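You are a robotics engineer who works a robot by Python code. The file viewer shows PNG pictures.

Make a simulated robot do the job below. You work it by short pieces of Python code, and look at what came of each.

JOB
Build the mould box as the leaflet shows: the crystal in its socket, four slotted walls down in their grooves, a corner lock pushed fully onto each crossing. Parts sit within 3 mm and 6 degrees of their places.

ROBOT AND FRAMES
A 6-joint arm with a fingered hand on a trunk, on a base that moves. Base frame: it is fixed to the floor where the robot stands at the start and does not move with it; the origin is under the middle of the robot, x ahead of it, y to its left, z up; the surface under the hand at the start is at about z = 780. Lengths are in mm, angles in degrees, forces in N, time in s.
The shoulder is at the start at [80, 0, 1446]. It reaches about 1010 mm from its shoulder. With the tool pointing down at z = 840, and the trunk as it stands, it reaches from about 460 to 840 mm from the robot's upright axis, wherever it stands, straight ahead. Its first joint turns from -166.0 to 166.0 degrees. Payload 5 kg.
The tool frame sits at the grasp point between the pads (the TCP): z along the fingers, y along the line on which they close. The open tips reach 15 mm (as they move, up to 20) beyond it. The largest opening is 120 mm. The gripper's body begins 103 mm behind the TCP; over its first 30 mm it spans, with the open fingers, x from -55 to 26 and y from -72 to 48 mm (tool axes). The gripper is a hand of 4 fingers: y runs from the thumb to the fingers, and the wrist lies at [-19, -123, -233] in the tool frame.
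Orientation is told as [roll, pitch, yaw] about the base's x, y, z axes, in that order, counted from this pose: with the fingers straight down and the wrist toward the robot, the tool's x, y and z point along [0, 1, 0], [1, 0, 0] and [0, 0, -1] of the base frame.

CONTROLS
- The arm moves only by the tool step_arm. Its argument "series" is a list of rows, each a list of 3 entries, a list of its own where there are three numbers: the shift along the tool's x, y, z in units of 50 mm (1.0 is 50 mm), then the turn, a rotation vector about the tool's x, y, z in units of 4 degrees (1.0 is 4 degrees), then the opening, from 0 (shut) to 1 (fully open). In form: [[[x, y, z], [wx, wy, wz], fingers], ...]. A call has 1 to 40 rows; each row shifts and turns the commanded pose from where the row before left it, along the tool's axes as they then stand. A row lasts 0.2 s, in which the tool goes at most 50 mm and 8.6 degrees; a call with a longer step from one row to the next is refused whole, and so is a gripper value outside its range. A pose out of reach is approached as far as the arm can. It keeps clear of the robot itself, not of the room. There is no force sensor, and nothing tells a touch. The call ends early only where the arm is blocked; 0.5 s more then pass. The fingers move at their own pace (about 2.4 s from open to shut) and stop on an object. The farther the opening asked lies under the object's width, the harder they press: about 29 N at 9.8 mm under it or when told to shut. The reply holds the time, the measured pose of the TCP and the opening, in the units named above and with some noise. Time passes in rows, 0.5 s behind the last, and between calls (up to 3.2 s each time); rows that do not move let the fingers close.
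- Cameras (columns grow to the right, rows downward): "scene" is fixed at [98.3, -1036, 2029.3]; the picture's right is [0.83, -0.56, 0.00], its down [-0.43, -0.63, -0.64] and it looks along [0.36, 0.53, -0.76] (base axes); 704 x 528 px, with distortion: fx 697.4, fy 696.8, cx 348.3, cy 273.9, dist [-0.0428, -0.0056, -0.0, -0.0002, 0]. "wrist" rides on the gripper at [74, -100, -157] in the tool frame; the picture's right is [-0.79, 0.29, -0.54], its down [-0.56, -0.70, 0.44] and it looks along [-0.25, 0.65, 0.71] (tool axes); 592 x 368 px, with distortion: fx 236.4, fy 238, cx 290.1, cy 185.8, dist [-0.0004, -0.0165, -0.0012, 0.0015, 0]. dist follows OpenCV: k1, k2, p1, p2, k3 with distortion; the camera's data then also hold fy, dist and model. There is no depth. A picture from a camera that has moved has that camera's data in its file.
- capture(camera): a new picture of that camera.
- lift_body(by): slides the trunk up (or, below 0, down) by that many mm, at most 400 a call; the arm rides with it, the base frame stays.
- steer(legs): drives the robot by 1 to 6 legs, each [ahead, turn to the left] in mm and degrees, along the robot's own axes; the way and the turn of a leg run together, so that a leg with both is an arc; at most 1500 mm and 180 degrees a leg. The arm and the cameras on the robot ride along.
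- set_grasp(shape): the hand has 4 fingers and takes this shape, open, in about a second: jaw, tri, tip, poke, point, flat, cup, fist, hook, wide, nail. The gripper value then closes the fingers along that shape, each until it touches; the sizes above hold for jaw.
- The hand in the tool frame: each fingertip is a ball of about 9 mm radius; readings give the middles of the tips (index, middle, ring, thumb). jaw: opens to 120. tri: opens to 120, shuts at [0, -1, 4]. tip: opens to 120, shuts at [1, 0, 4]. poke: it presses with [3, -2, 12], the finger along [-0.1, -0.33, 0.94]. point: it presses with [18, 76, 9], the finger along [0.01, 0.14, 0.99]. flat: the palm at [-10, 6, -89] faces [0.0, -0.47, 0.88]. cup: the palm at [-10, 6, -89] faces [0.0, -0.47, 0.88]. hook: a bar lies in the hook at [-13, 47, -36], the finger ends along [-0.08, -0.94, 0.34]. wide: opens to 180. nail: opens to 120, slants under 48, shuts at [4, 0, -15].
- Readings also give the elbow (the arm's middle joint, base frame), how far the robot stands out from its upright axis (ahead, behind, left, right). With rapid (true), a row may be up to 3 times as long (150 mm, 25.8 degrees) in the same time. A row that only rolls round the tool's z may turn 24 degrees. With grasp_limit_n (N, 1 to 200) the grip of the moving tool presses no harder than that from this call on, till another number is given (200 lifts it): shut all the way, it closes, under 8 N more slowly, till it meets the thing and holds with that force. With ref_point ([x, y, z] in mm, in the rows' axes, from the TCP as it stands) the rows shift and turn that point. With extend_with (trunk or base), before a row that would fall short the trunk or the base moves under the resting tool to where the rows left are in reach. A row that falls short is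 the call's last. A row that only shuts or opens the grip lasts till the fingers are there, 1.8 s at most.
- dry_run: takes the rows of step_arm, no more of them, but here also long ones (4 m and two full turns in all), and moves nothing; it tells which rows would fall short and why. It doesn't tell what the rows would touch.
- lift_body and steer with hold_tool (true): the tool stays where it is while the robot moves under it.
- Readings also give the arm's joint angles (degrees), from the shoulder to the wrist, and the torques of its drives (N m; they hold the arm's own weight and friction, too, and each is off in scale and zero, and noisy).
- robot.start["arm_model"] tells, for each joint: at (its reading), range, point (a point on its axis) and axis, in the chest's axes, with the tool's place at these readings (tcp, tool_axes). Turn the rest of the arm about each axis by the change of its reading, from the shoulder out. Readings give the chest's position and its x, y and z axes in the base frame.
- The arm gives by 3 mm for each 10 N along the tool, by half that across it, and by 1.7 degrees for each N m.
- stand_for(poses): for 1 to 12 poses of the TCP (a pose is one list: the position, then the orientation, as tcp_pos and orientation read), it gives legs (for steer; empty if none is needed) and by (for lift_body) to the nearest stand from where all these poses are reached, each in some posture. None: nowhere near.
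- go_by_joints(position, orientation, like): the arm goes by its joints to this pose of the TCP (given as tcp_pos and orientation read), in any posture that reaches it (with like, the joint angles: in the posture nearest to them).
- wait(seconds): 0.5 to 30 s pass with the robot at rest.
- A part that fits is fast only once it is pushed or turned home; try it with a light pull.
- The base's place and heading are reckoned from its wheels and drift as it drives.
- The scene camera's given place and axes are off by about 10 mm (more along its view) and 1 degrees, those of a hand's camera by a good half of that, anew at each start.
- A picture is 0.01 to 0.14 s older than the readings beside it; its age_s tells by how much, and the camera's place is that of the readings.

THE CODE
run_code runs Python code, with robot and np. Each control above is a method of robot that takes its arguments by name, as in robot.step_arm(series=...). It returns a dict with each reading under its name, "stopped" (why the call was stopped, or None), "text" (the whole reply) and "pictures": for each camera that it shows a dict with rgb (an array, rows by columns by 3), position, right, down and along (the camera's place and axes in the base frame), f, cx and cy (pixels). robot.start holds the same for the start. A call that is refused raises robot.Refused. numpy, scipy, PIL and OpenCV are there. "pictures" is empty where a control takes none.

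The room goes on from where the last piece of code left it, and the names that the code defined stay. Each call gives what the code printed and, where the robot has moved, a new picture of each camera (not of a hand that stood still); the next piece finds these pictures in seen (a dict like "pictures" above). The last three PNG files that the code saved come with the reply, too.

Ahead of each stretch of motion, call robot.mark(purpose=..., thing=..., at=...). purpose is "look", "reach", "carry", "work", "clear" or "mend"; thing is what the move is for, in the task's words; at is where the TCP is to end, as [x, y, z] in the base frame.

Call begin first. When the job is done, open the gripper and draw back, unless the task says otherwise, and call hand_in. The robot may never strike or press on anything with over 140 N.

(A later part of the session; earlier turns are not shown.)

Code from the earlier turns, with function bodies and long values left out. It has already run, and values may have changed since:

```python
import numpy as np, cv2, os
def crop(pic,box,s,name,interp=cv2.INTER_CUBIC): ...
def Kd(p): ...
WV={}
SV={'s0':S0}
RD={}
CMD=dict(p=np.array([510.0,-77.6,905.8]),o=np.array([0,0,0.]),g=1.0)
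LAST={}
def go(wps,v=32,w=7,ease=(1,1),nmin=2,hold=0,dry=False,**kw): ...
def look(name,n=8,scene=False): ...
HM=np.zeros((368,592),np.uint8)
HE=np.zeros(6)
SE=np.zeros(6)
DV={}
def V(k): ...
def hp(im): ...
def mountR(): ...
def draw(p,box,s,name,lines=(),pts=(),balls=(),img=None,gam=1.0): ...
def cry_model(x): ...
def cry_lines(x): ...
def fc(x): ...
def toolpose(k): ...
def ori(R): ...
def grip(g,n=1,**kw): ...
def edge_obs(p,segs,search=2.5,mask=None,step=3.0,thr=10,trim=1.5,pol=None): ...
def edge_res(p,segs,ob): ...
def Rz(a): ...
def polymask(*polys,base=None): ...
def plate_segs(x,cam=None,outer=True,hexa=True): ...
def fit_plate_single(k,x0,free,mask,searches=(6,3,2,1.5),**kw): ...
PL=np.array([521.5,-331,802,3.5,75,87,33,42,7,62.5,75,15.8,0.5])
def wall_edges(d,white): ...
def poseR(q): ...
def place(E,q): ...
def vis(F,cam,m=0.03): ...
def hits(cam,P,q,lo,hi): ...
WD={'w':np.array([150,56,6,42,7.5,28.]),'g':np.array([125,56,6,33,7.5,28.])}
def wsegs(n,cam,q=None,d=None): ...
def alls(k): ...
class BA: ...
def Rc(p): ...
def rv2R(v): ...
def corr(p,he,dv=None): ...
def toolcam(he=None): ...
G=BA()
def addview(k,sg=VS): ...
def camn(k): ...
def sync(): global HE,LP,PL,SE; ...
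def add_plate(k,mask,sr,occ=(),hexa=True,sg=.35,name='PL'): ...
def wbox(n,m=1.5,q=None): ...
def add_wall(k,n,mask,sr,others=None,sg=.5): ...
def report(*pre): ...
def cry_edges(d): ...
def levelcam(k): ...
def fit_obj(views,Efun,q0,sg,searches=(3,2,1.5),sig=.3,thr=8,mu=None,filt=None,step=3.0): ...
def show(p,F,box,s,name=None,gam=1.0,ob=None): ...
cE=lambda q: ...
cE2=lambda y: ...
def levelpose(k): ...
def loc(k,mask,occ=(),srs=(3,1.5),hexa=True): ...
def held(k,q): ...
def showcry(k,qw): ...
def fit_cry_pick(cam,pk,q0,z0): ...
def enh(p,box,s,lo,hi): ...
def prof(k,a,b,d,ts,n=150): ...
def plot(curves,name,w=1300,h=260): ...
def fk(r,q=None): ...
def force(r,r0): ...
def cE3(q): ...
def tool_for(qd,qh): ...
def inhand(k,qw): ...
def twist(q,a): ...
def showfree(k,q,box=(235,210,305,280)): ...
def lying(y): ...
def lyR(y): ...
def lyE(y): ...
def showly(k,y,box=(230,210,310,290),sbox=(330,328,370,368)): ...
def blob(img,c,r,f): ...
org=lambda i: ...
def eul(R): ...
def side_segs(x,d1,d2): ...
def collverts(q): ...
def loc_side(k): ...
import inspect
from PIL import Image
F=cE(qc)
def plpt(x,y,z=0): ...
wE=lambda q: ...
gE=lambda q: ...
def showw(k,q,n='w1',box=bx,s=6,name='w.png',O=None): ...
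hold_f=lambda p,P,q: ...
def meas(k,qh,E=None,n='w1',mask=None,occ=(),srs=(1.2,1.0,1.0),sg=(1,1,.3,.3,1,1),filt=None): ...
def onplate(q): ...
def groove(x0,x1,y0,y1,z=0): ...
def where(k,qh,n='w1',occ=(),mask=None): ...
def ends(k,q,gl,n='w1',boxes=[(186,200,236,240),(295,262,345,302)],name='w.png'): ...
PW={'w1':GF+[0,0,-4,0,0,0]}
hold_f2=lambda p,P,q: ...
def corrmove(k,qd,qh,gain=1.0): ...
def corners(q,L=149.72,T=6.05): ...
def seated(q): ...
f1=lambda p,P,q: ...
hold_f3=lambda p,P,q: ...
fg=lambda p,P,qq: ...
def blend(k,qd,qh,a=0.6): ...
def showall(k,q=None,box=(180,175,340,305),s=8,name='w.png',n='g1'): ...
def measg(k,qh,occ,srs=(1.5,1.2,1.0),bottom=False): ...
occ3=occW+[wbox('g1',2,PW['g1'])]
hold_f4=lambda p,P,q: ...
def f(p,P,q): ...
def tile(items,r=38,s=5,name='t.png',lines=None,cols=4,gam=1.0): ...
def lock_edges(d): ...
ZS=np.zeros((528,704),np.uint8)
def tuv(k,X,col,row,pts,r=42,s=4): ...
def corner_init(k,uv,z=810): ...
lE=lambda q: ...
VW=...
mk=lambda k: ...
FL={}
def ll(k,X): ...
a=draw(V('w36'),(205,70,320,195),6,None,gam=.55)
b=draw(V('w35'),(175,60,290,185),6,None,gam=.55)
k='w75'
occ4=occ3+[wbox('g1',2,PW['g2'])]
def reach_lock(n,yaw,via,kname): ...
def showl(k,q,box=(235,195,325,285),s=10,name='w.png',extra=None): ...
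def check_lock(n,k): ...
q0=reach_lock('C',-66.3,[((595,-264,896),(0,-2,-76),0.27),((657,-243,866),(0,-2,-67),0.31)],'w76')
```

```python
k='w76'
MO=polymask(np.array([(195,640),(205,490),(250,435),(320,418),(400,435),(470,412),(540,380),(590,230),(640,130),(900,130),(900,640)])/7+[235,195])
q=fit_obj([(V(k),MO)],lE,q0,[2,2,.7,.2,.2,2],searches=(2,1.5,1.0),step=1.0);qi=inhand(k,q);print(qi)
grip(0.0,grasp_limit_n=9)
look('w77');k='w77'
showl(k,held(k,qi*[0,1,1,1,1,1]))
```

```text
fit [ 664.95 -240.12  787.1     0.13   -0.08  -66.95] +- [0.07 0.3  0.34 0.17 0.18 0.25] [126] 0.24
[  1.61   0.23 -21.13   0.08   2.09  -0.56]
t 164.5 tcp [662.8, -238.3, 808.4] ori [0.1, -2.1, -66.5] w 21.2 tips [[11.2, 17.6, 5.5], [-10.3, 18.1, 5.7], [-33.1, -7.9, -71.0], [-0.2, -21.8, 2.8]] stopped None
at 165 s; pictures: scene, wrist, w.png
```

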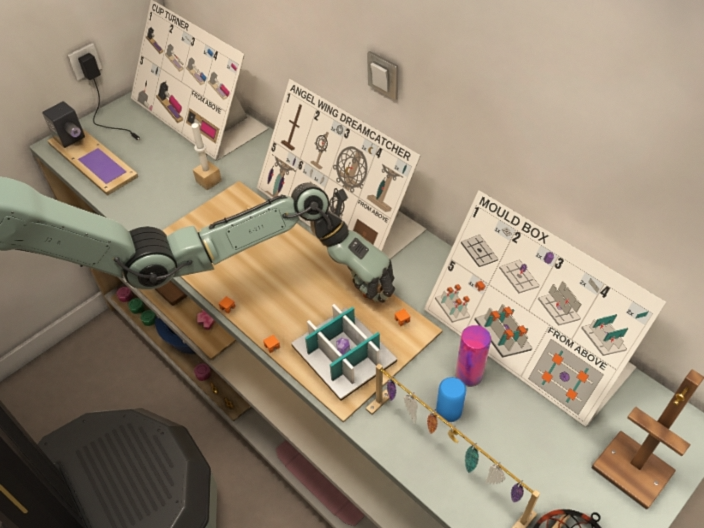

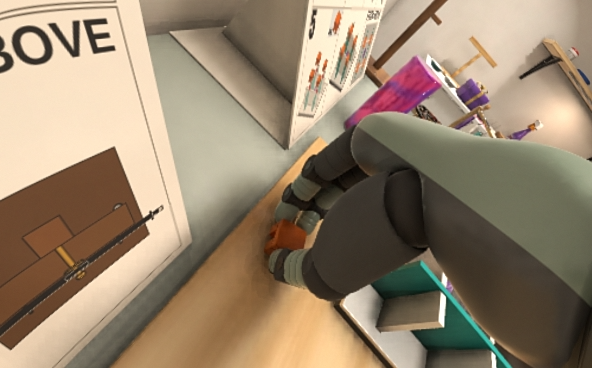

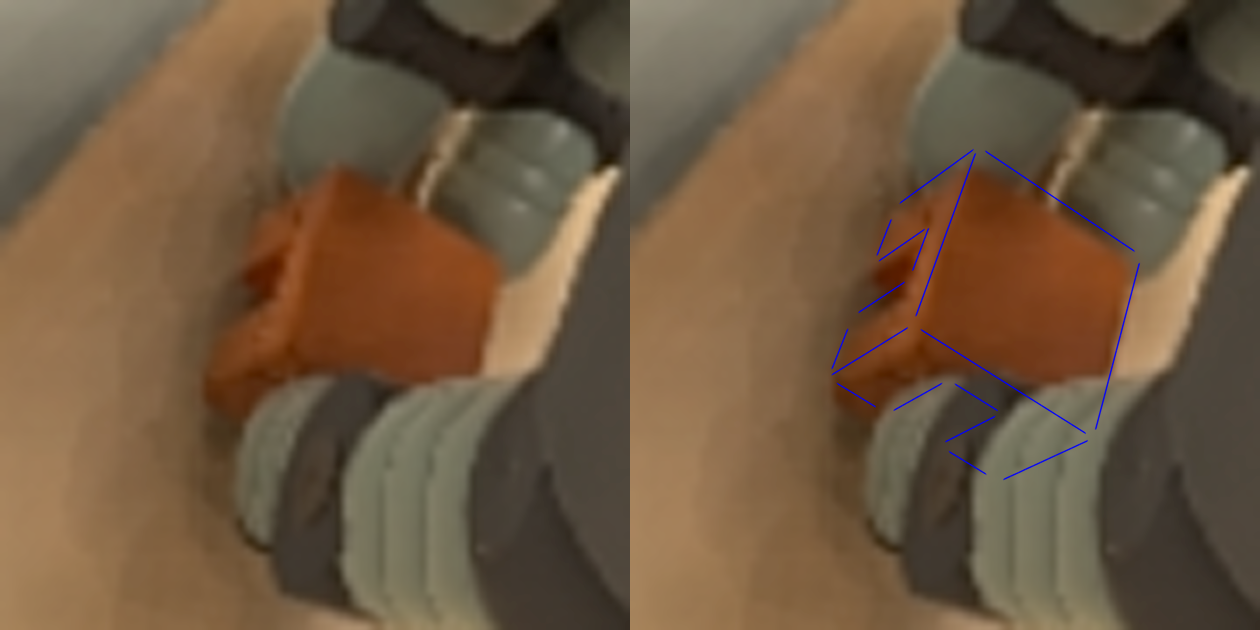

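```python
ML=polymask(np.array([(228,560),(228,460),(255,405),(300,372),(350,364),(400,378),(480,368),(540,355),(580,240),(625,150),(900,130),(900,700),(330,700)])/7+[235,195])
q=fit_obj([(V(k),ML)],lE,held(k,np.r_[-1.9,0,-20.8,0,2,-0.5]),[2,2,.5,1,2,3],searches=(2,1.5,1.0),step=1.0);qh=inhand(k,q);print(qh)
def cross(sx,sy,z=0): return np.r_[plpt(33.0*sx+0.1,42.0*sy,56+z),0,0,PL[3]]
p,o=tool_for(cross(1,1,8),qh*[1,1,1,0,0,0]+[0,0,0,0,2,0]);print(p,o)
robot.mark(purpose='carry',thing='corner lock',at=(p-[0,0,16]).round(1).tolist())
s=CMD['p'].copy()
go([(s+[-2,-1,30],(0,-2,-63),0),((640,-250,885),(0,-2,-36),0),((575,-280,902),(0,-2,-3),0),(p,o,0)],v=28,w=6.5,hold=1)
look('w78',scene=True);k='w78'
showall(k,None,(170,130,370,350),5,name='w2.png');showl(k,held(k,qh))
```

```text
fit [ 663.38 -236.7   787.41    0.61    0.71  -64.48] +- [0.11 0.38 0.36 0.29 0.59 0.25] [102] 0.19
[ -2.1    0.2  -21.04   0.6    2.89   1.93]
[ 554.96 -287.73  887.18] [ 0.  -2.   2.9]
cmd [ 554.96 -287.73  887.18] [ 0.  -2.   2.9] | t 168.0 tcp [555.1, -287.6, 884.2] ori [0.2, -2.2, 2.8] w 21.1 tips [[11.2, 17.6, 5.5], [-11.5, 19.2, 5.2], [-32.3, -4.8, -77.2], [-0.2, -21.8, 2.8]] stopped None
at 168 s; pictures: scene, wrist, w2.png, w.png
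```

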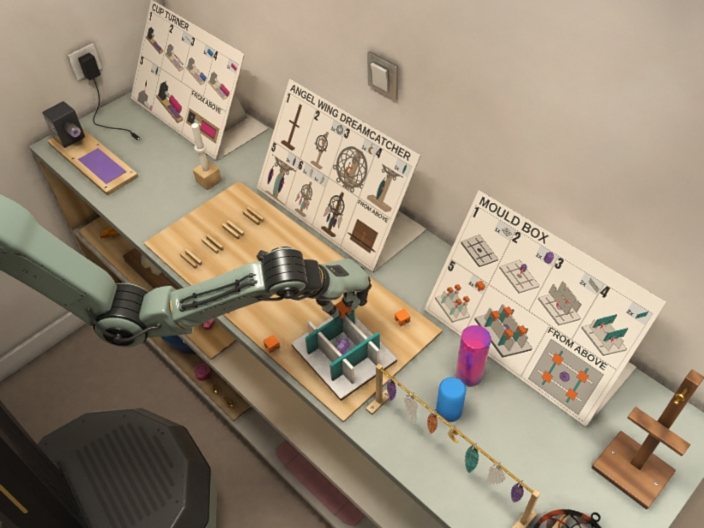

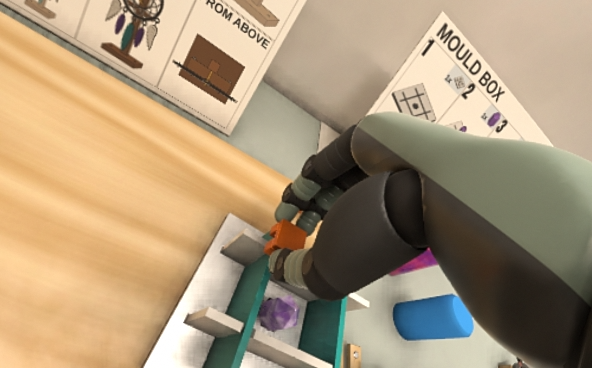

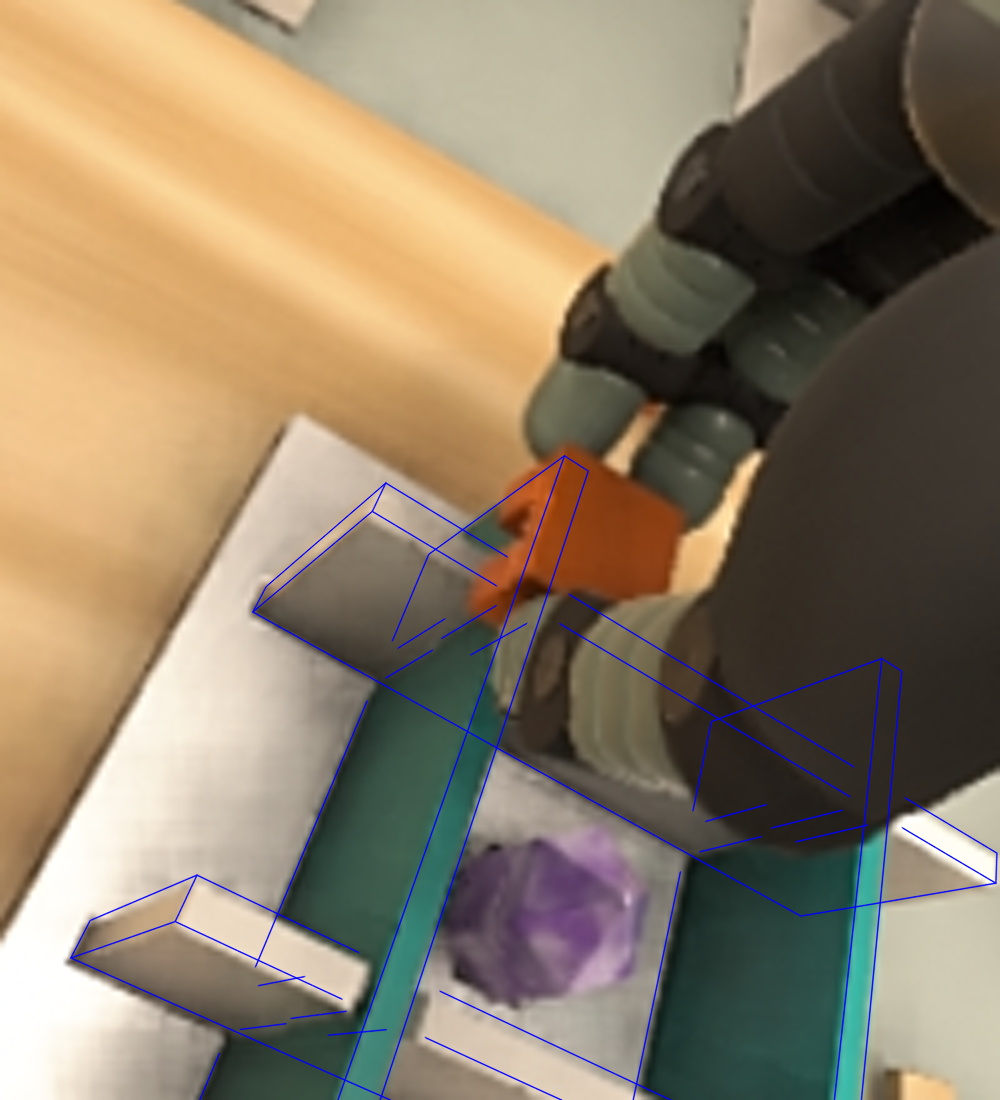

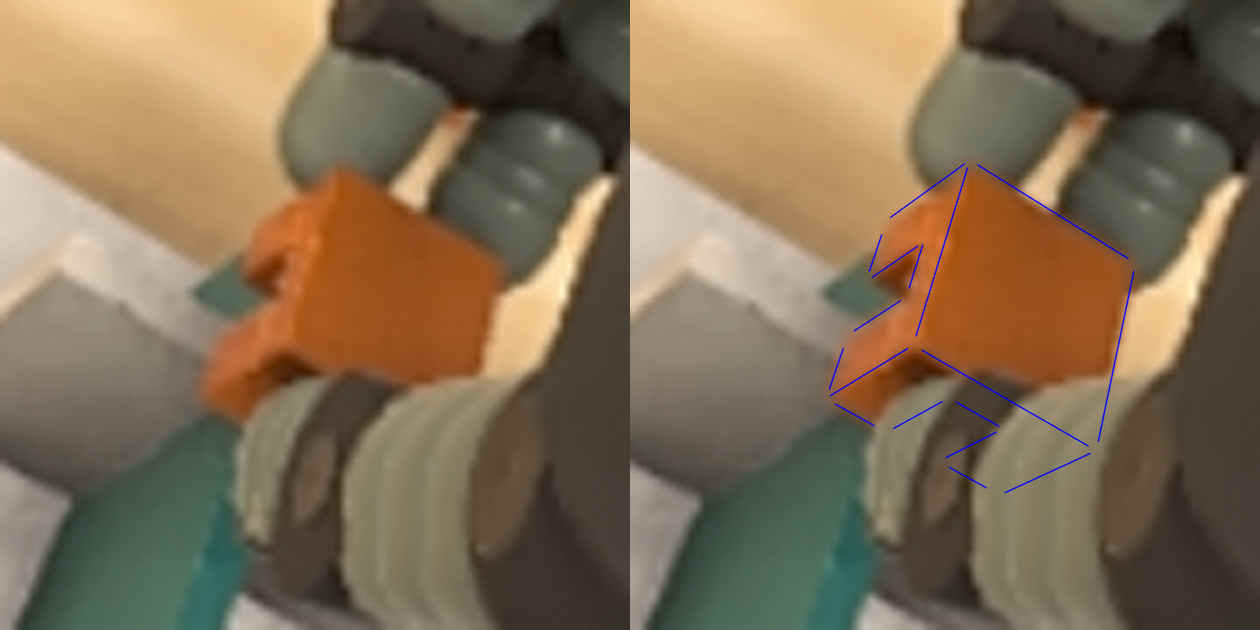

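```python
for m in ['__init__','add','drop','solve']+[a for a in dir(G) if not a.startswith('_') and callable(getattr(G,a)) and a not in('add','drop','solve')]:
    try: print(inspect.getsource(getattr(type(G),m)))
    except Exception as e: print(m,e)
```

```text
at 168 s; pictures: none, as the robot has not moved
```

```python
def wE2(n):
    E=wall_edges(WD[n[0]],n[0]=='w');L=WD[n[0]][0]/2;keep=[]
    for e in E:
        z0,z1=e[0][2],e[1][2]
        if min(z0,z1)>55: keep.append(e)
        elif abs(abs(e[0][1])-L)<.01 and abs(z1-z0)>50:
            e=e.copy();e[0][2]=8;keep.append(e)
    return np.array(keep)
WE={n:wE2(n) for n in PW}
def crossings(P=None):
    P=PW if P is None else P;out={}
    for sx,w in((1,'w1'),(-1,'w2')):
        for sy,g in((-1,'g1'),(1,'g2')):
            a=P[w][:3]+poseR(P[w])@[0,0,WD['w'][1]];u=poseR(P[w])@[0,1,0];b=P[g][:3]+poseR(P[g])@[0,0,WD['g'][1]];v=poseR(P[g])@[0,1,0]
            t=np.linalg.solve(np.c_[u[:2],-v[:2]],(b-a)[:2]);X=a+u*t[0];X[2]=(X[2]+(b+v*t[1])[2])/2;out[sx,sy]=X
    return out
def lbox(q,m=1.5): return (q[:6],(-13.2-m,-13.2-m,-m),(13.2+m,13.2+m,21.5+m))
LP_={}   # placed locks
def boxfit(views,wsg=(.4,.5,.15,.05,.4,.2),srs=(2.2,1.4,1.1),update=True):
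    B=type(G)()
    for n in PW: B.par(n,PW[n],wsg if n[0]=='w' else np.array(wsg)[[1,0,2,3,4,5]])
    for k,m,oc in views:
        if k.startswith('S:'): B.par('dv'+k,np.zeros(6),[.3,.3,.3,.02,.02,.02],0)
        else: B.par('dv'+k,DV.get(k,np.zeros(6)),[.6,.6,.6,.08,.08,.08],0)
    for sr in srs:
        B.B=[]
        for k,m,oc in views:
            p,he=(SV[k[2:]],SE) if k.startswith('S:') else (WV[k],HE)
            v=corr(p,he,B.x['dv'+k]);cam=v['position'];wb={n:wbox(n,1.2,B.x[n]) for n in PW}
            S=plate_segs(PL,cam,hexa=False)[-4:];ob=edge_obs(v,S,sr,m)
            def occl(S,ob,boxes):
                if not len(ob): return ob
                i=ob[:,0].astype(int);P=S[i,0]+(S[i,1]-S[i,0])*ob[:,1:2];ok=np.ones(len(ob),bool)
                for b in boxes: ok&=~hits(cam,P,*b)
                return ob[ok]
            ob=occl(S,ob,list(wb.values())+list(oc))
            B.add('pl'+k,['dv'+k],lambda dv,p=p,he=he,S=S,ob=ob:edge_res(corr(p,he,dv),S,ob),.45,1.0)
            for n in PW:
                F=place(WE[n],B.x[n]);sel=vis(F,cam);S=F[sel][:,:2];ob=occl(S,edge_obs(v,S,sr,m,thr=7,step=2),[wb[x] for x in PW if x!=n]+list(oc))
                B.add(n+k,['dv'+k,n],lambda dv,q,p=p,he=he,sel=sel,ob=ob,n=n:edge_res(corr(p,he,dv),place(WE[n],q)[sel][:,:2],ob),.4,1.0)
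        B.solve(3,show=sr==srs[-1])
    for k,m,oc in views:
        if not k.startswith('S:'):
            addview(k);DV[k]=B.x['dv'+k].copy();G.x['dv'+k]=DV[k];print(k,'tool',toolpose(k)[0],ori(toolpose(k)[1]))
    P={n:B.x[n].copy() for n in PW}
    if update: PW.update(P)
    C=crossings(P);print({c:onplate(np.r_[X,0,0,0])[:3].round(2).tolist() for c,X in C.items()});return C
MLF=polymask(np.array([(275,130),(325,40),(330,-60),(600,-400),(900,-400),(900,300),(520,300),(400,190),(300,200)])/7+[235,195],base=ML|polymask([(300,292),(320,303),(346,302),(400,272),(430,245),(470,330),(500,368),(592,368),(592,140),(380,105),(300,165)]))
k='w78'
C=boxfit([('w75',HM,[]),('w78',MLF,[lbox(held(k,qh),2)]),('S:w76',ZS,[])],wsg=(.6,.6,.2,.05,.6,.3))
for n in PW: print(n,onplate(PW[n]))
q=fit_obj([(V(k),ML)],lE,held(k,qh),[2,2,.4,1,2,3],searches=(1.5,1.2,1.0),step=1.0,mu=held(k,qh*[1,1,0,1,1,1]+[0,0,-20.5,0,0,0]));print(inhand(k,q),onplate(q))
def tops(k): return np.concatenate([(lambda F:F[vis(F,V(k)['position'])][:,:2])(place(WE[n],PW[n])) for n in PW])
showl(k,q,extra=tops(k),box=(215,205,315,305))
F=lE(q);draw(V('S:'+k),(320,290,370,340),16,'s.png',lines=np.concatenate([F[vis(F,V('S:'+k)['position'])][:,:2],tops('S:'+k)]));
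```

```text
Traceback (most recent call last):
  File "code127", line 50, in <module>
    C=boxfit([('w75',HM,[]),('w78',MLF,[lbox(held(k,qh),2)]),('S:w76',ZS,[])],wsg=(.6,.6,.2,.05,.6,.3))
  File "code127", line 28, in boxfit
    p,he=(SV[k[2:]],SE) if k.startswith('S:') else (WV[k],HE)
          ~~^^^^^^^
KeyError: 'w76'
at 168 s; pictures: none, as the robot has not moved
```

```python
k='w78'
SMh=np.zeros((528,704),np.uint8);cv2.fillPoly(SMh,[np.array([(200,250),(380,250),(378,305),(352,322),(330,322),(300,305),(200,330)],np.int32)],1);cv2.fillPoly(SMh,[np.array([(375,363),(384,363),(420,400),(375,400)],np.int32)],1)
C=boxfit([('w75',HM,[]),('w78',MLF,[lbox(held(k,qh),2)]),('S:w78',SMh,[])],wsg=(.6,.6,.2,.05,.6,.3))
for n in PW: print(n,onplate(PW[n]))
q=fit_obj([(V(k),ML)],lE,held(k,qh),[2,2,.4,1,2,3],searches=(1.5,1.2,1.0),step=1.0,mu=held(k,qh*[1,1,0,1,1,1]+[0,0,-20.5,0,0,0]));print(inhand(k,q),onplate(q))
def tops(k): return np.concatenate([(lambda F:F[vis(F,V(k)['position'])][:,:2])(place(WE[n],PW[n])) for n in PW])
showl(k,q,extra=tops(k),box=(215,205,315,305))
draw(V(k),(170,200,380,368),6,'w2.png',lines=tops(k))
F=lE(q);draw(V('S:'+k),(320,290,370,340),16,'s.png',lines=np.concatenate([F[vis(F,V('S:'+k)['position'])][:,:2],tops('S:'+k)]));
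```

```text
plw75 81 0.07 | w1w75 125 0.11 | g1w75 56 0.11 | g2w75 62 0.15 | plw78 70 0.07 | w1w78 57 0.12 | w2w78 121 0.1 | g1w78 62 0.13 | g2w78 74 0.13 | plS:w78 66 0.11 | w1S:w78 40 0.08 | w2S:w78 62 0.1 | g1S:w78 60 0.15 | g2S:w78 25 0.11 | 
w75 tool [ 523.09 -293.3   885.27] [ -0.11  -1.95 -85.4 ]
w78 tool [ 555.54 -286.9   885.37] [ 0.43 -2.08  2.84]
{(1, -1): [33.27, -42.1, 56.1], (1, 1): [33.31, 41.86, 56.0], (-1, -1): [-32.85, -41.9, 56.07], (-1, 1): [-32.89, 41.86, 56.0]}
w1 [33.41  0.23 -3.9   0.01 -0.12 -0.03]
w2 [-32.95  -0.26  -3.94   0.02   0.07   0.03]
g1 [  0.02 -41.95  -3.64   0.01   0.06 -90.17]
g2 [  0.08  41.99  -3.82  -0.01   0.12 -90.  ]
fit [ 554.21 -286.7   864.19    1.57   -0.      4.8 ] +- [0.26 0.16 0.3  0.27 0.44 0.25] [108] 0.18
[ -2.09   0.11 -21.12   1.21   2.09   1.94] [33.77 42.87 62.1   1.57 -0.    1.9 ]
at 168 s; pictures: w.png, w2.png, s.png
```

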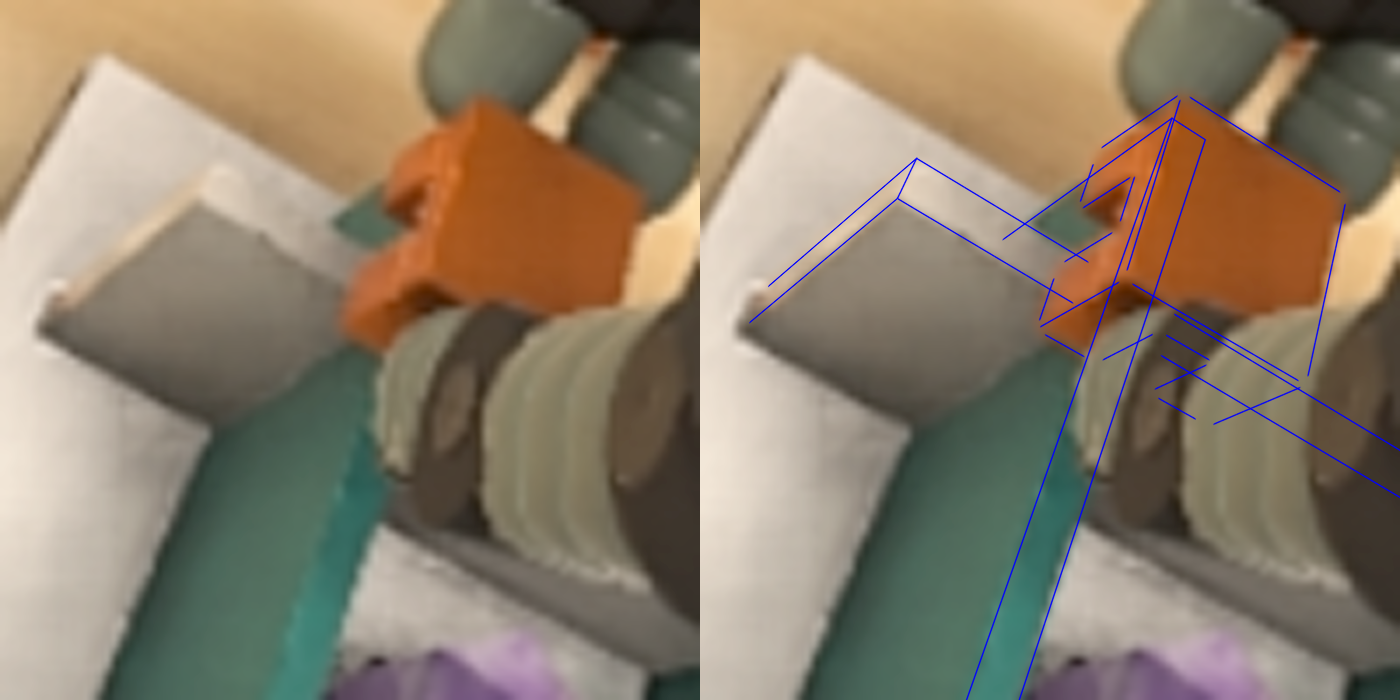

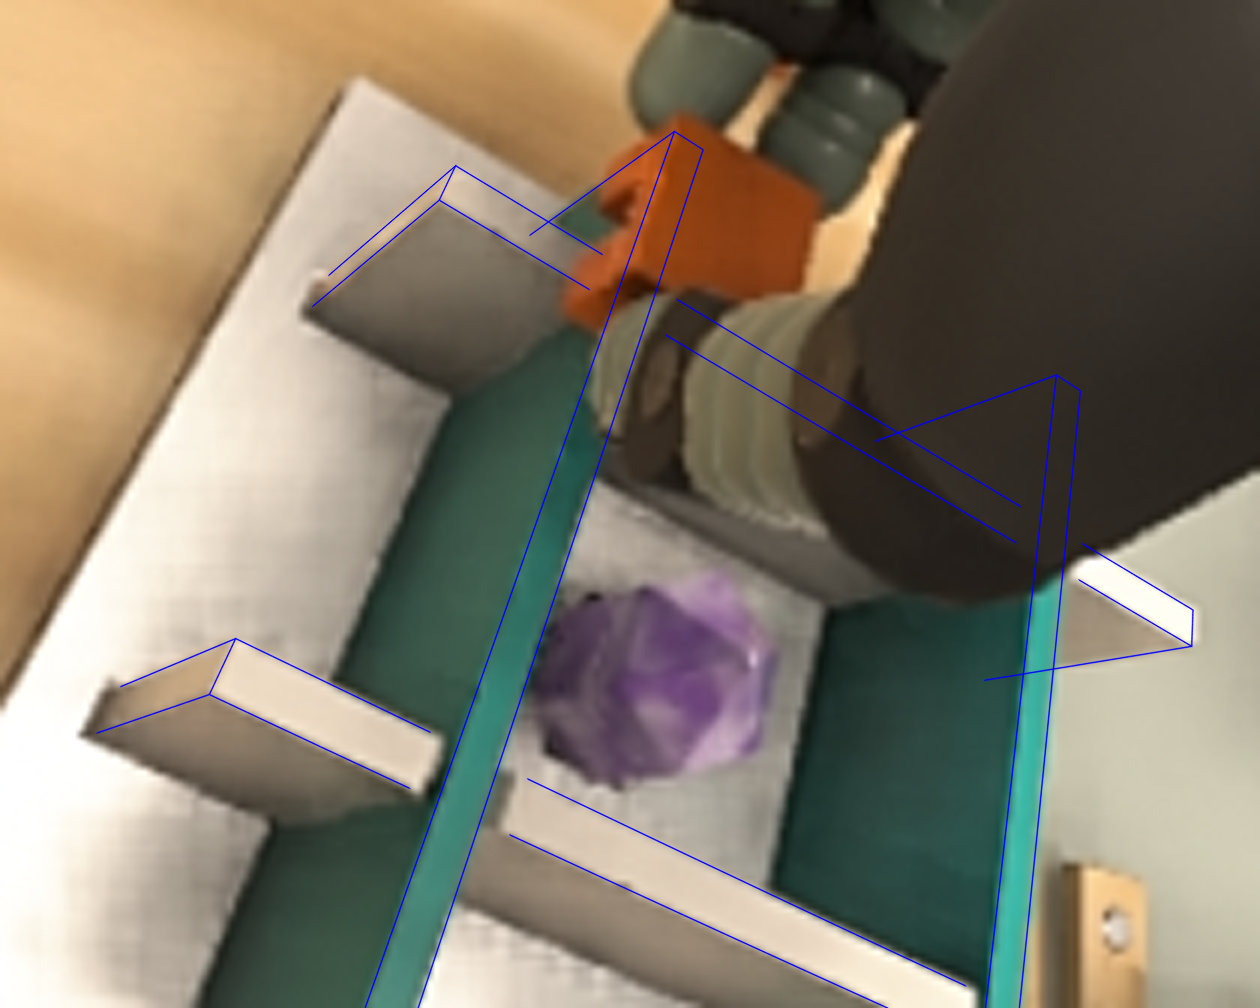

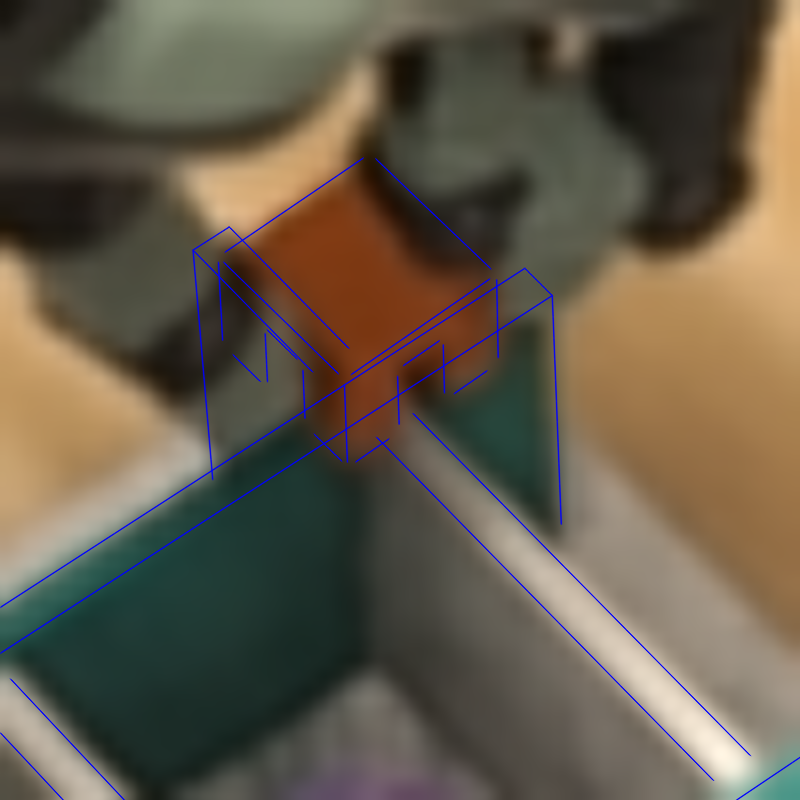

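```python
SL=np.ones((528,704),np.uint8);cv2.fillPoly(SL,[np.round(np.array([(240,215),(345,150),(365,200),(420,270),(500,275),(530,300),(520,420),(380,490),(305,460),(305,330)])/16+[320,290]-.5).astype(np.int32)],0)
qj=fit_obj([(V(k),ML),(V('S:'+k),SL)],lE,q,[2,2,1,1,2,3],searches=(1.2,1.0,1.0),step=0.7,thr=6);print(inhand(k,qj),onplate(qj))
qh=(inhand(k,qj)+inhand(k,q))/2
def cq(c,z): return np.r_[C[c]+[0,0,z],0,0,PL[3]]
p,o=blend(k,cq((1,1),1.8),qh,0.7);print(p,o)
go([(p,o,0)],v=3,w=1,hold=1)
look('w79',scene=True);k='w79'
def measl(k,qh,mask=None,others=(),show=True):
    global C
    C=boxfit([(k,MLF,[lbox(held(k,qh),2)]+list(others))],wsg=(.15,.15,.05,.02,.2,.08))
    q=fit_obj([(V(k),ML if mask is None else mask)],lE,held(k,qh),[1,1,.25,1,1,2],searches=(1.5,1.2,1.0),step=1.0);print('inhand',inhand(k,q),'plate',onplate(q),'prior',onplate(held(k,qh)))
    if show: showl(k,q,extra=tops(k),box=(225,205,315,295),s=11)
    return q
q=measl(k,qh)
```

```text
fit [ 554.23 -286.61  864.15    1.78   -0.02    4.97] +- [0.16 0.1  0.17 0.23 0.37 0.21] [151, 19] 0.15
[ -2.06   0.19 -21.17   1.43   2.07   2.11] [33.8  42.96 62.06  1.78 -0.02  2.07]
[ 554.67 -287.99  882.36] [-1.55 -2.07  0.96]
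cmd [ 554.67 -287.99  882.36] [-1.55 -2.07  0.96] | t 169.2 tcp [554.5, -286.9, 881.1] ori [-1.2, -1.9, 1.2] w 21.1 tips [[11.2, 17.6, 5.5], [-11.5, 19.2, 5.2], [-32.3, -4.8, -77.2], [-0.2, -21.8, 2.8]] stopped None
plw79 71 0.06 | w1w79 59 0.09 | w2w79 128 0.11 | g1w79 54 0.13 | g2w79 69 0.14 | 
w79 tool [ 554.31 -287.52  881.09] [-1.17 -1.96  1.33]
{(1, -1): [33.1, -42.18, 56.1], (1, 1): [33.16, 41.86, 56.0], (-1, -1): [-32.96, -42.0, 56.07], (-1, 1): [-32.95, 41.86, 55.99]}
fit [ 553.18 -287.71  859.73    0.55   -0.2     3.79] +- [0.2  0.13 0.21 0.26 0.41 0.24] [104] 0.11
inhand [ -1.86   0.27 -21.3    1.8    1.71   2.5 ] plate [32.69 41.91 57.64  0.55 -0.2   0.89] prior [32.47 41.81 57.8   0.09  0.16  0.41]
at 169 s; pictures: scene, wrist, w.png
```

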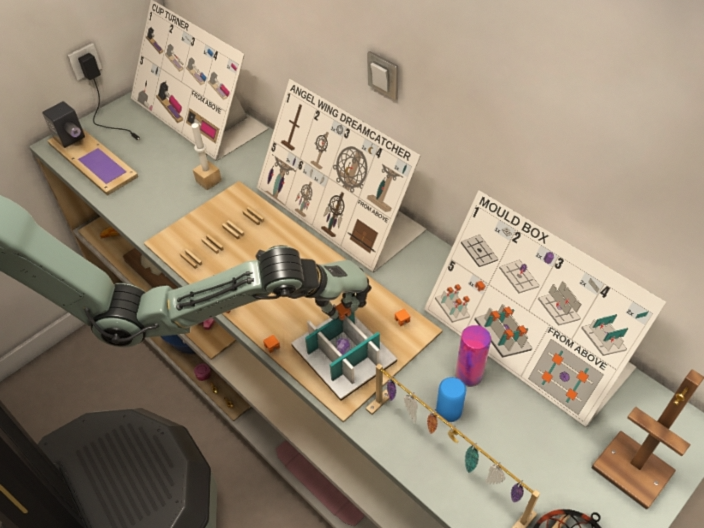

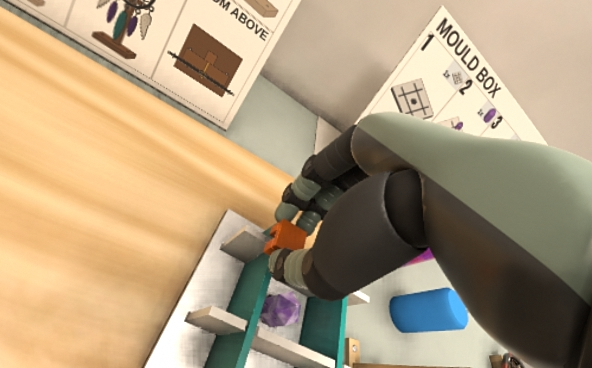

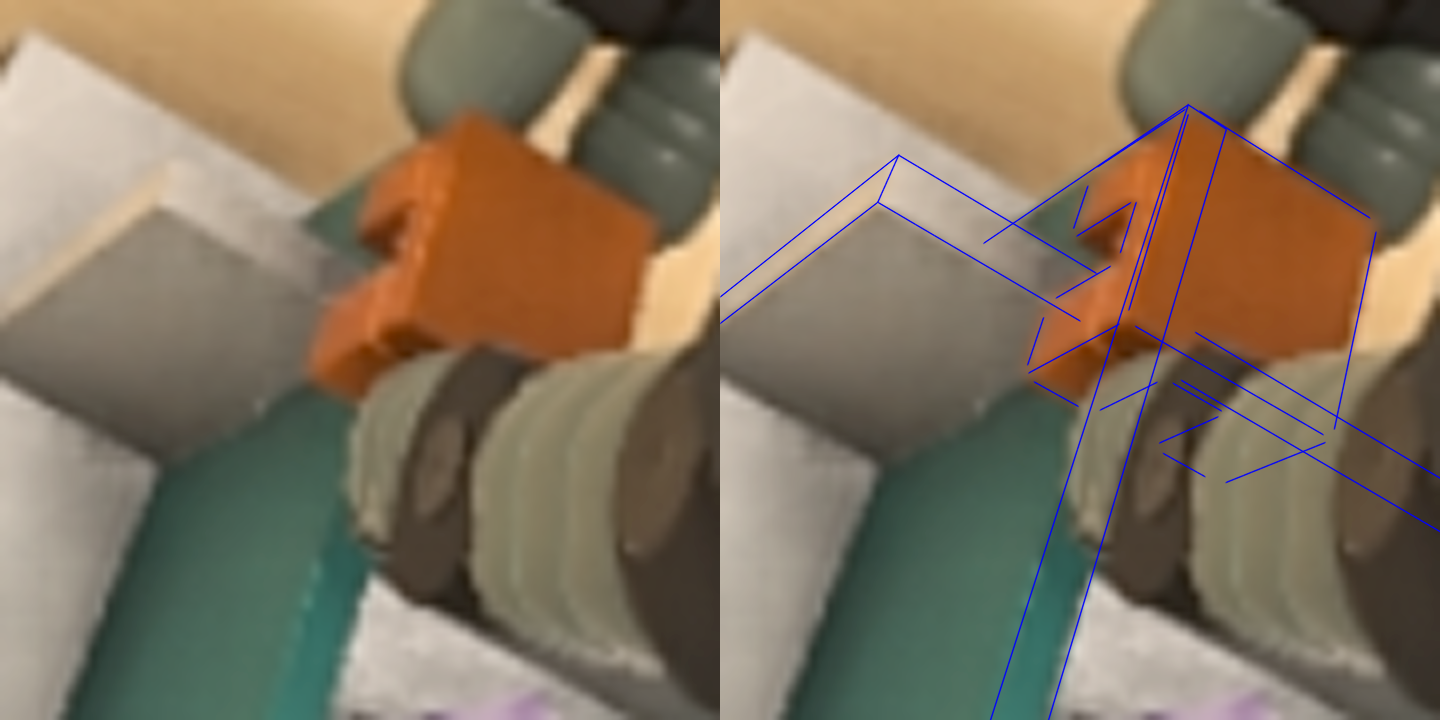

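```python
qh=(qh+inhand(k,q))/2
c=CMD['p'].copy();o=CMD['o']+[-0.2,0,-0.5]
go([(c+[0.4,0,-1],o,0),(c+[0.4,0,-6],o,0)],v=2.5,w=1)
look('w80',scene=True);k='w80';print('F',force(LAST['r'],RD['w79']))
q=measl(k,qh)
```

```text
cmd [ 555.07 -287.99  876.36] [-1.75 -2.07  0.46] | t 170.5 tcp [556.0, -288.4, 878.5] ori [-1.8, -2.2, 0.9] w 21.1 tips [[11.2, 17.6, 5.5], [-11.5, 19.2, 5.2], [-32.3, -4.8, -77.2], [-0.2, -21.8, 2.8]] stopped None
F [0.8  0.94 0.37]
plw80 72 0.08 | w1w80 68 0.17 | w2w80 130 0.09 | g1w80 59 0.14 | g2w80 70 0.15 | 
w80 tool [ 556.41 -288.72  876.98] [-1.87 -2.11  0.88]
{(1, -1): [33.6, -41.87, 56.1], (1, 1): [33.69, 41.54, 56.02], (-1, -1): [-33.04, -41.72, 56.06], (-1, 1): [-33.02, 41.57, 55.99]}
fit [ 555.38 -288.82  855.61    1.02   -0.03    3.45] +- [0.2  0.13 0.21 0.24 0.41 0.23] [103] 0.09
inhand [ -1.82   0.61 -21.31   2.98   1.99   2.64] plate [34.83 40.69 53.52  1.02 -0.03  0.55] prior [34.67 40.3  53.62 -0.39 -0.14  0.18]
at 170 s; pictures: scene, wrist, w.png
```

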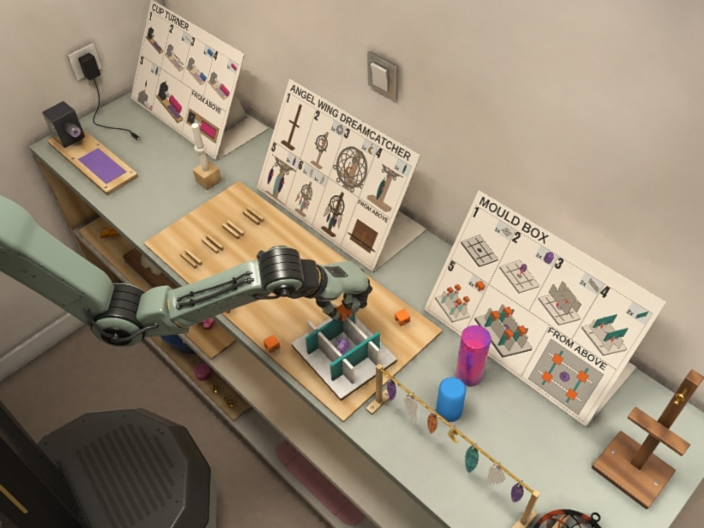

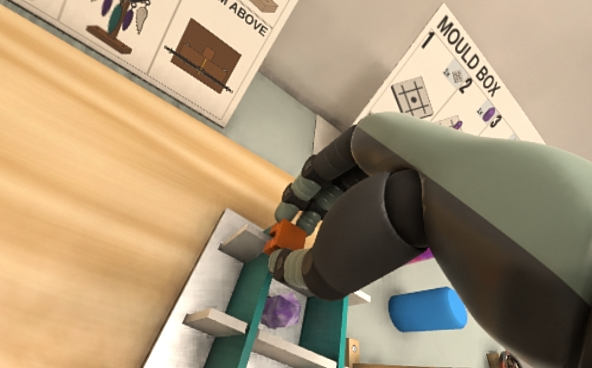

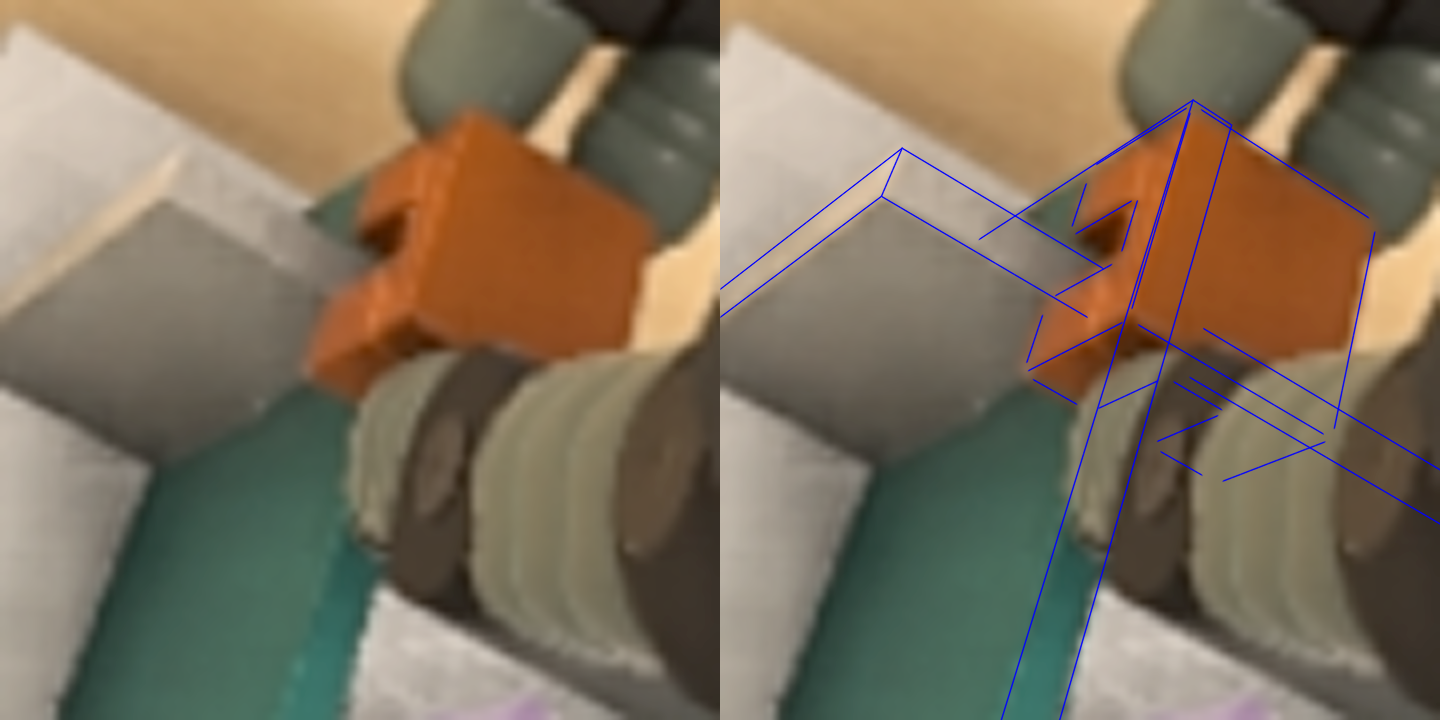

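```python
c=CMD['p'].copy();o=CMD['o']
go([(c+[-1.3,1.0,-2],o,0),(c+[-1.3,1.0,-7],o,0)],v=2.5,w=1)
look('w81',scene=True);k='w81';print('F',force(LAST['r'],RD['w79']))
qh=inhand('w80',q);q=measl(k,qh)
```

```text
cmd [ 553.77 -286.99  869.36] [-1.75 -2.07  0.46] | t 171.7 tcp [554.6, -287.3, 876.1] ori [-2.0, -2.0, 0.8] w 21.1 tips [[11.2, 17.6, 5.5], [-11.5, 19.2, 5.2], [-32.3, -4.8, -77.2], [-0.5, -21.2, 2.8]] stopped None
F [-0.19 -0.28  7.96]
plw81 73 0.09 | w1w81 64 0.11 | w2w81 132 0.1 | g1w81 57 0.15 | g2w81 58 0.13 | 
w81 tool [ 554.41 -287.97  874.39] [-1.87 -1.99  0.86]
{(1, -1): [33.1, -42.06, 56.1], (1, 1): [33.16, 41.6, 56.02], (-1, -1): [-32.82, -41.92, 56.07], (-1, 1): [-32.77, 41.66, 55.99]}
fit [ 553.6  -288.15  852.92    0.87   -0.27    3.64] +- [0.2  0.14 0.21 0.28 0.5  0.26] [102] 0.18
inhand [ -1.56   0.54 -21.42   2.83   1.63   2.84] plate [33.09 41.46 50.84  0.87 -0.27  0.74] prior [32.83 41.54 50.93  1.02  0.08  0.53]
at 172 s; pictures: scene, wrist, w.png
```

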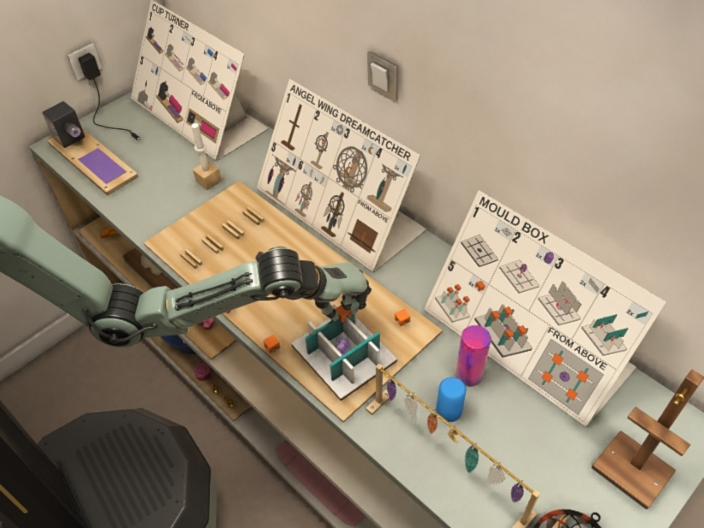

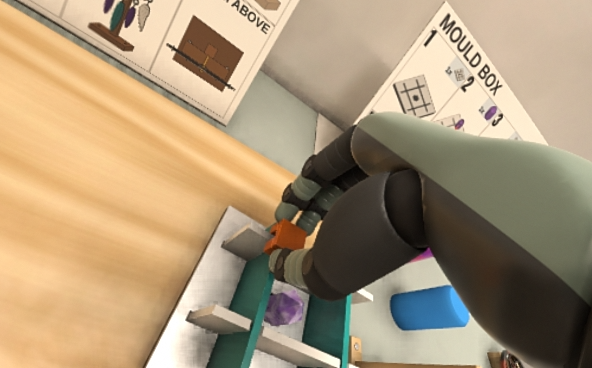

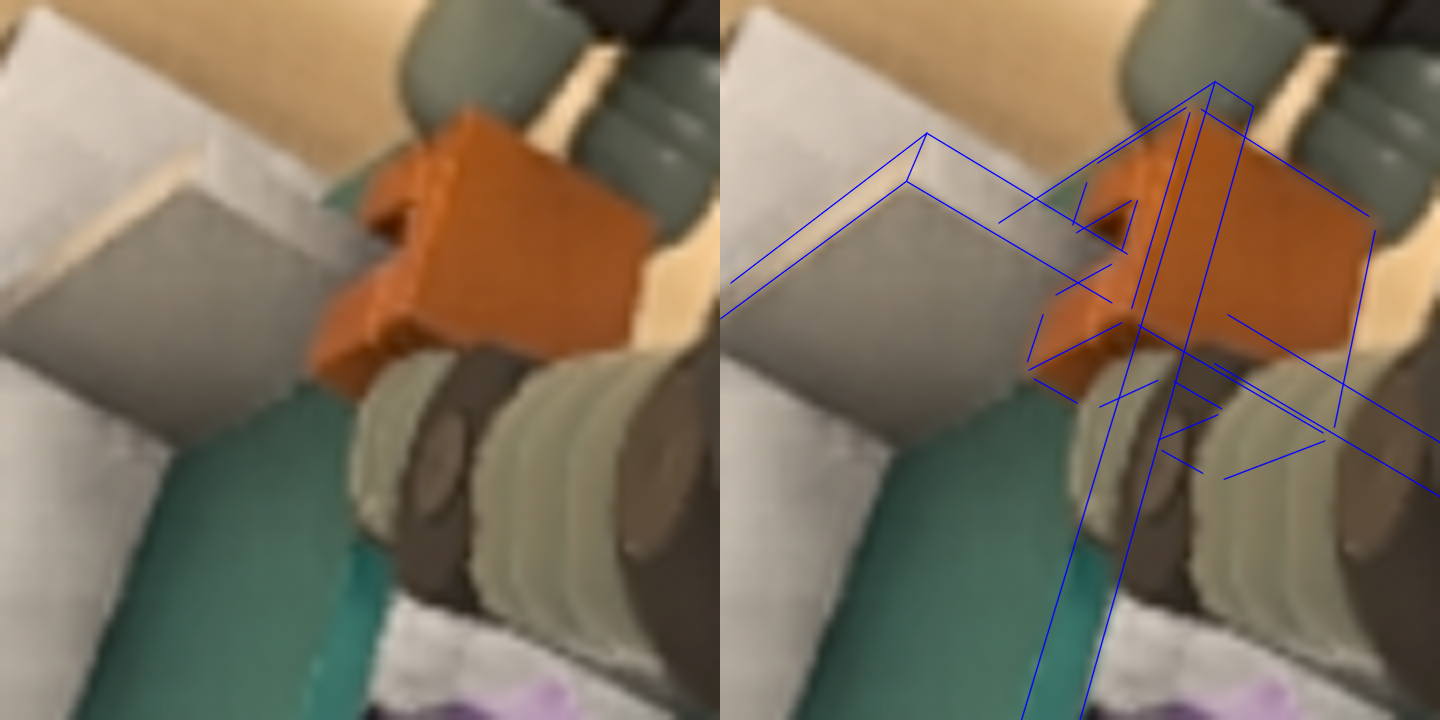

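```python
LP_[1,1]=q.copy()
def let_go_lock(k,nxt):
    p,_=toolpose(k);c=CMD['p'].copy()
    robot.mark(purpose='clear',thing='corner lock',at=[round(c[0],1),round(c[1],1),round(p[2]+22,1)])
    go([(np.r_[c[:2],p[2]-0.5],CMD['o'],0)],nmin=1,v=8,ease=(0,0))
    grip(0.29)
    go([(np.r_[c[:2],p[2]+14],CMD['o'],0.3),(np.r_[c[:2]+nxt,p[2]+26],CMD['o']*[.5,1,1],0.3)],v=14,ease=(1,0),nmin=2)
let_go_lock('w81',np.array([4,-1.5]))
look('w82',scene=True);k='w82'
C=boxfit([(k,HM,[lbox(LP_[1,1],2)])],wsg=(.15,.15,.05,.02,.2,.08))
q=fit_obj([(V(k),HM)],lE,LP_[1,1],[.5,.5,2,2,2,2],searches=(2,1.2,1.0),step=1.0);print(onplate(q));showl(k,q,extra=tops(k),box=(215,205,315,305))
crop(SV[k],(290,280,395,390),9,'s.png')
```

```text
cmd [ 553.77 -286.99  873.89] [-1.75 -2.07  0.46] | t 172.0 tcp [554.8, -287.3, 876.2] ori [-1.8, -2.0, 0.7] w 21.1 tips [[11.2, 17.6, 5.5], [-11.5, 19.2, 5.2], [-32.3, -4.8, -77.2], [0.0, -22.3, 2.8]] stopped None
t 173.5 tcp [554.7, -287.2, 876.0] ori [-1.8, -2.1, 0.8] w 38.6 tips [[11.4, 25.7, 5.1], [-11.2, 27.3, 5.6], [-33.3, -7.6, -65.6], [-0.1, -30.8, 3.3]] stopped None
cmd [ 557.77 -288.49  900.39] [-0.87 -2.07  0.46] | t 174.6 tcp [557.5, -289.1, 900.4] ori [-0.9, -2.4, 0.8] w 35.8 tips [[11.2, 26.9, 5.5], [-11.2, 27.3, 5.6], [-33.3, -7.6, -65.6], [0.2, -28.4, 3.9]] stopped None
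plw82 68 0.05 | w1w82 42 0.09 | w2w82 90 0.08 | g1w82 32 0.12 | g2w82 25 0.06 | 
w82 tool [ 557.53 -289.57  900.3 ] [-0.74 -2.17  0.74]
{(1, -1): [33.14, -42.09, 56.1], (1, 1): [33.2, 41.74, 56.02], (-1, -1): [-32.91, -41.96, 56.07], (-1, 1): [-32.82, 41.81, 55.99]}
fit [ 553.52 -288.31  853.05    0.66   -0.1     3.53] +- [0.44 0.33 0.99 1.78 1.92 1.88] [7] 0.1
[33.01 41.3  50.96  0.66 -0.1   0.63]
at 175 s; pictures: scene, wrist, w.png, s.png
```

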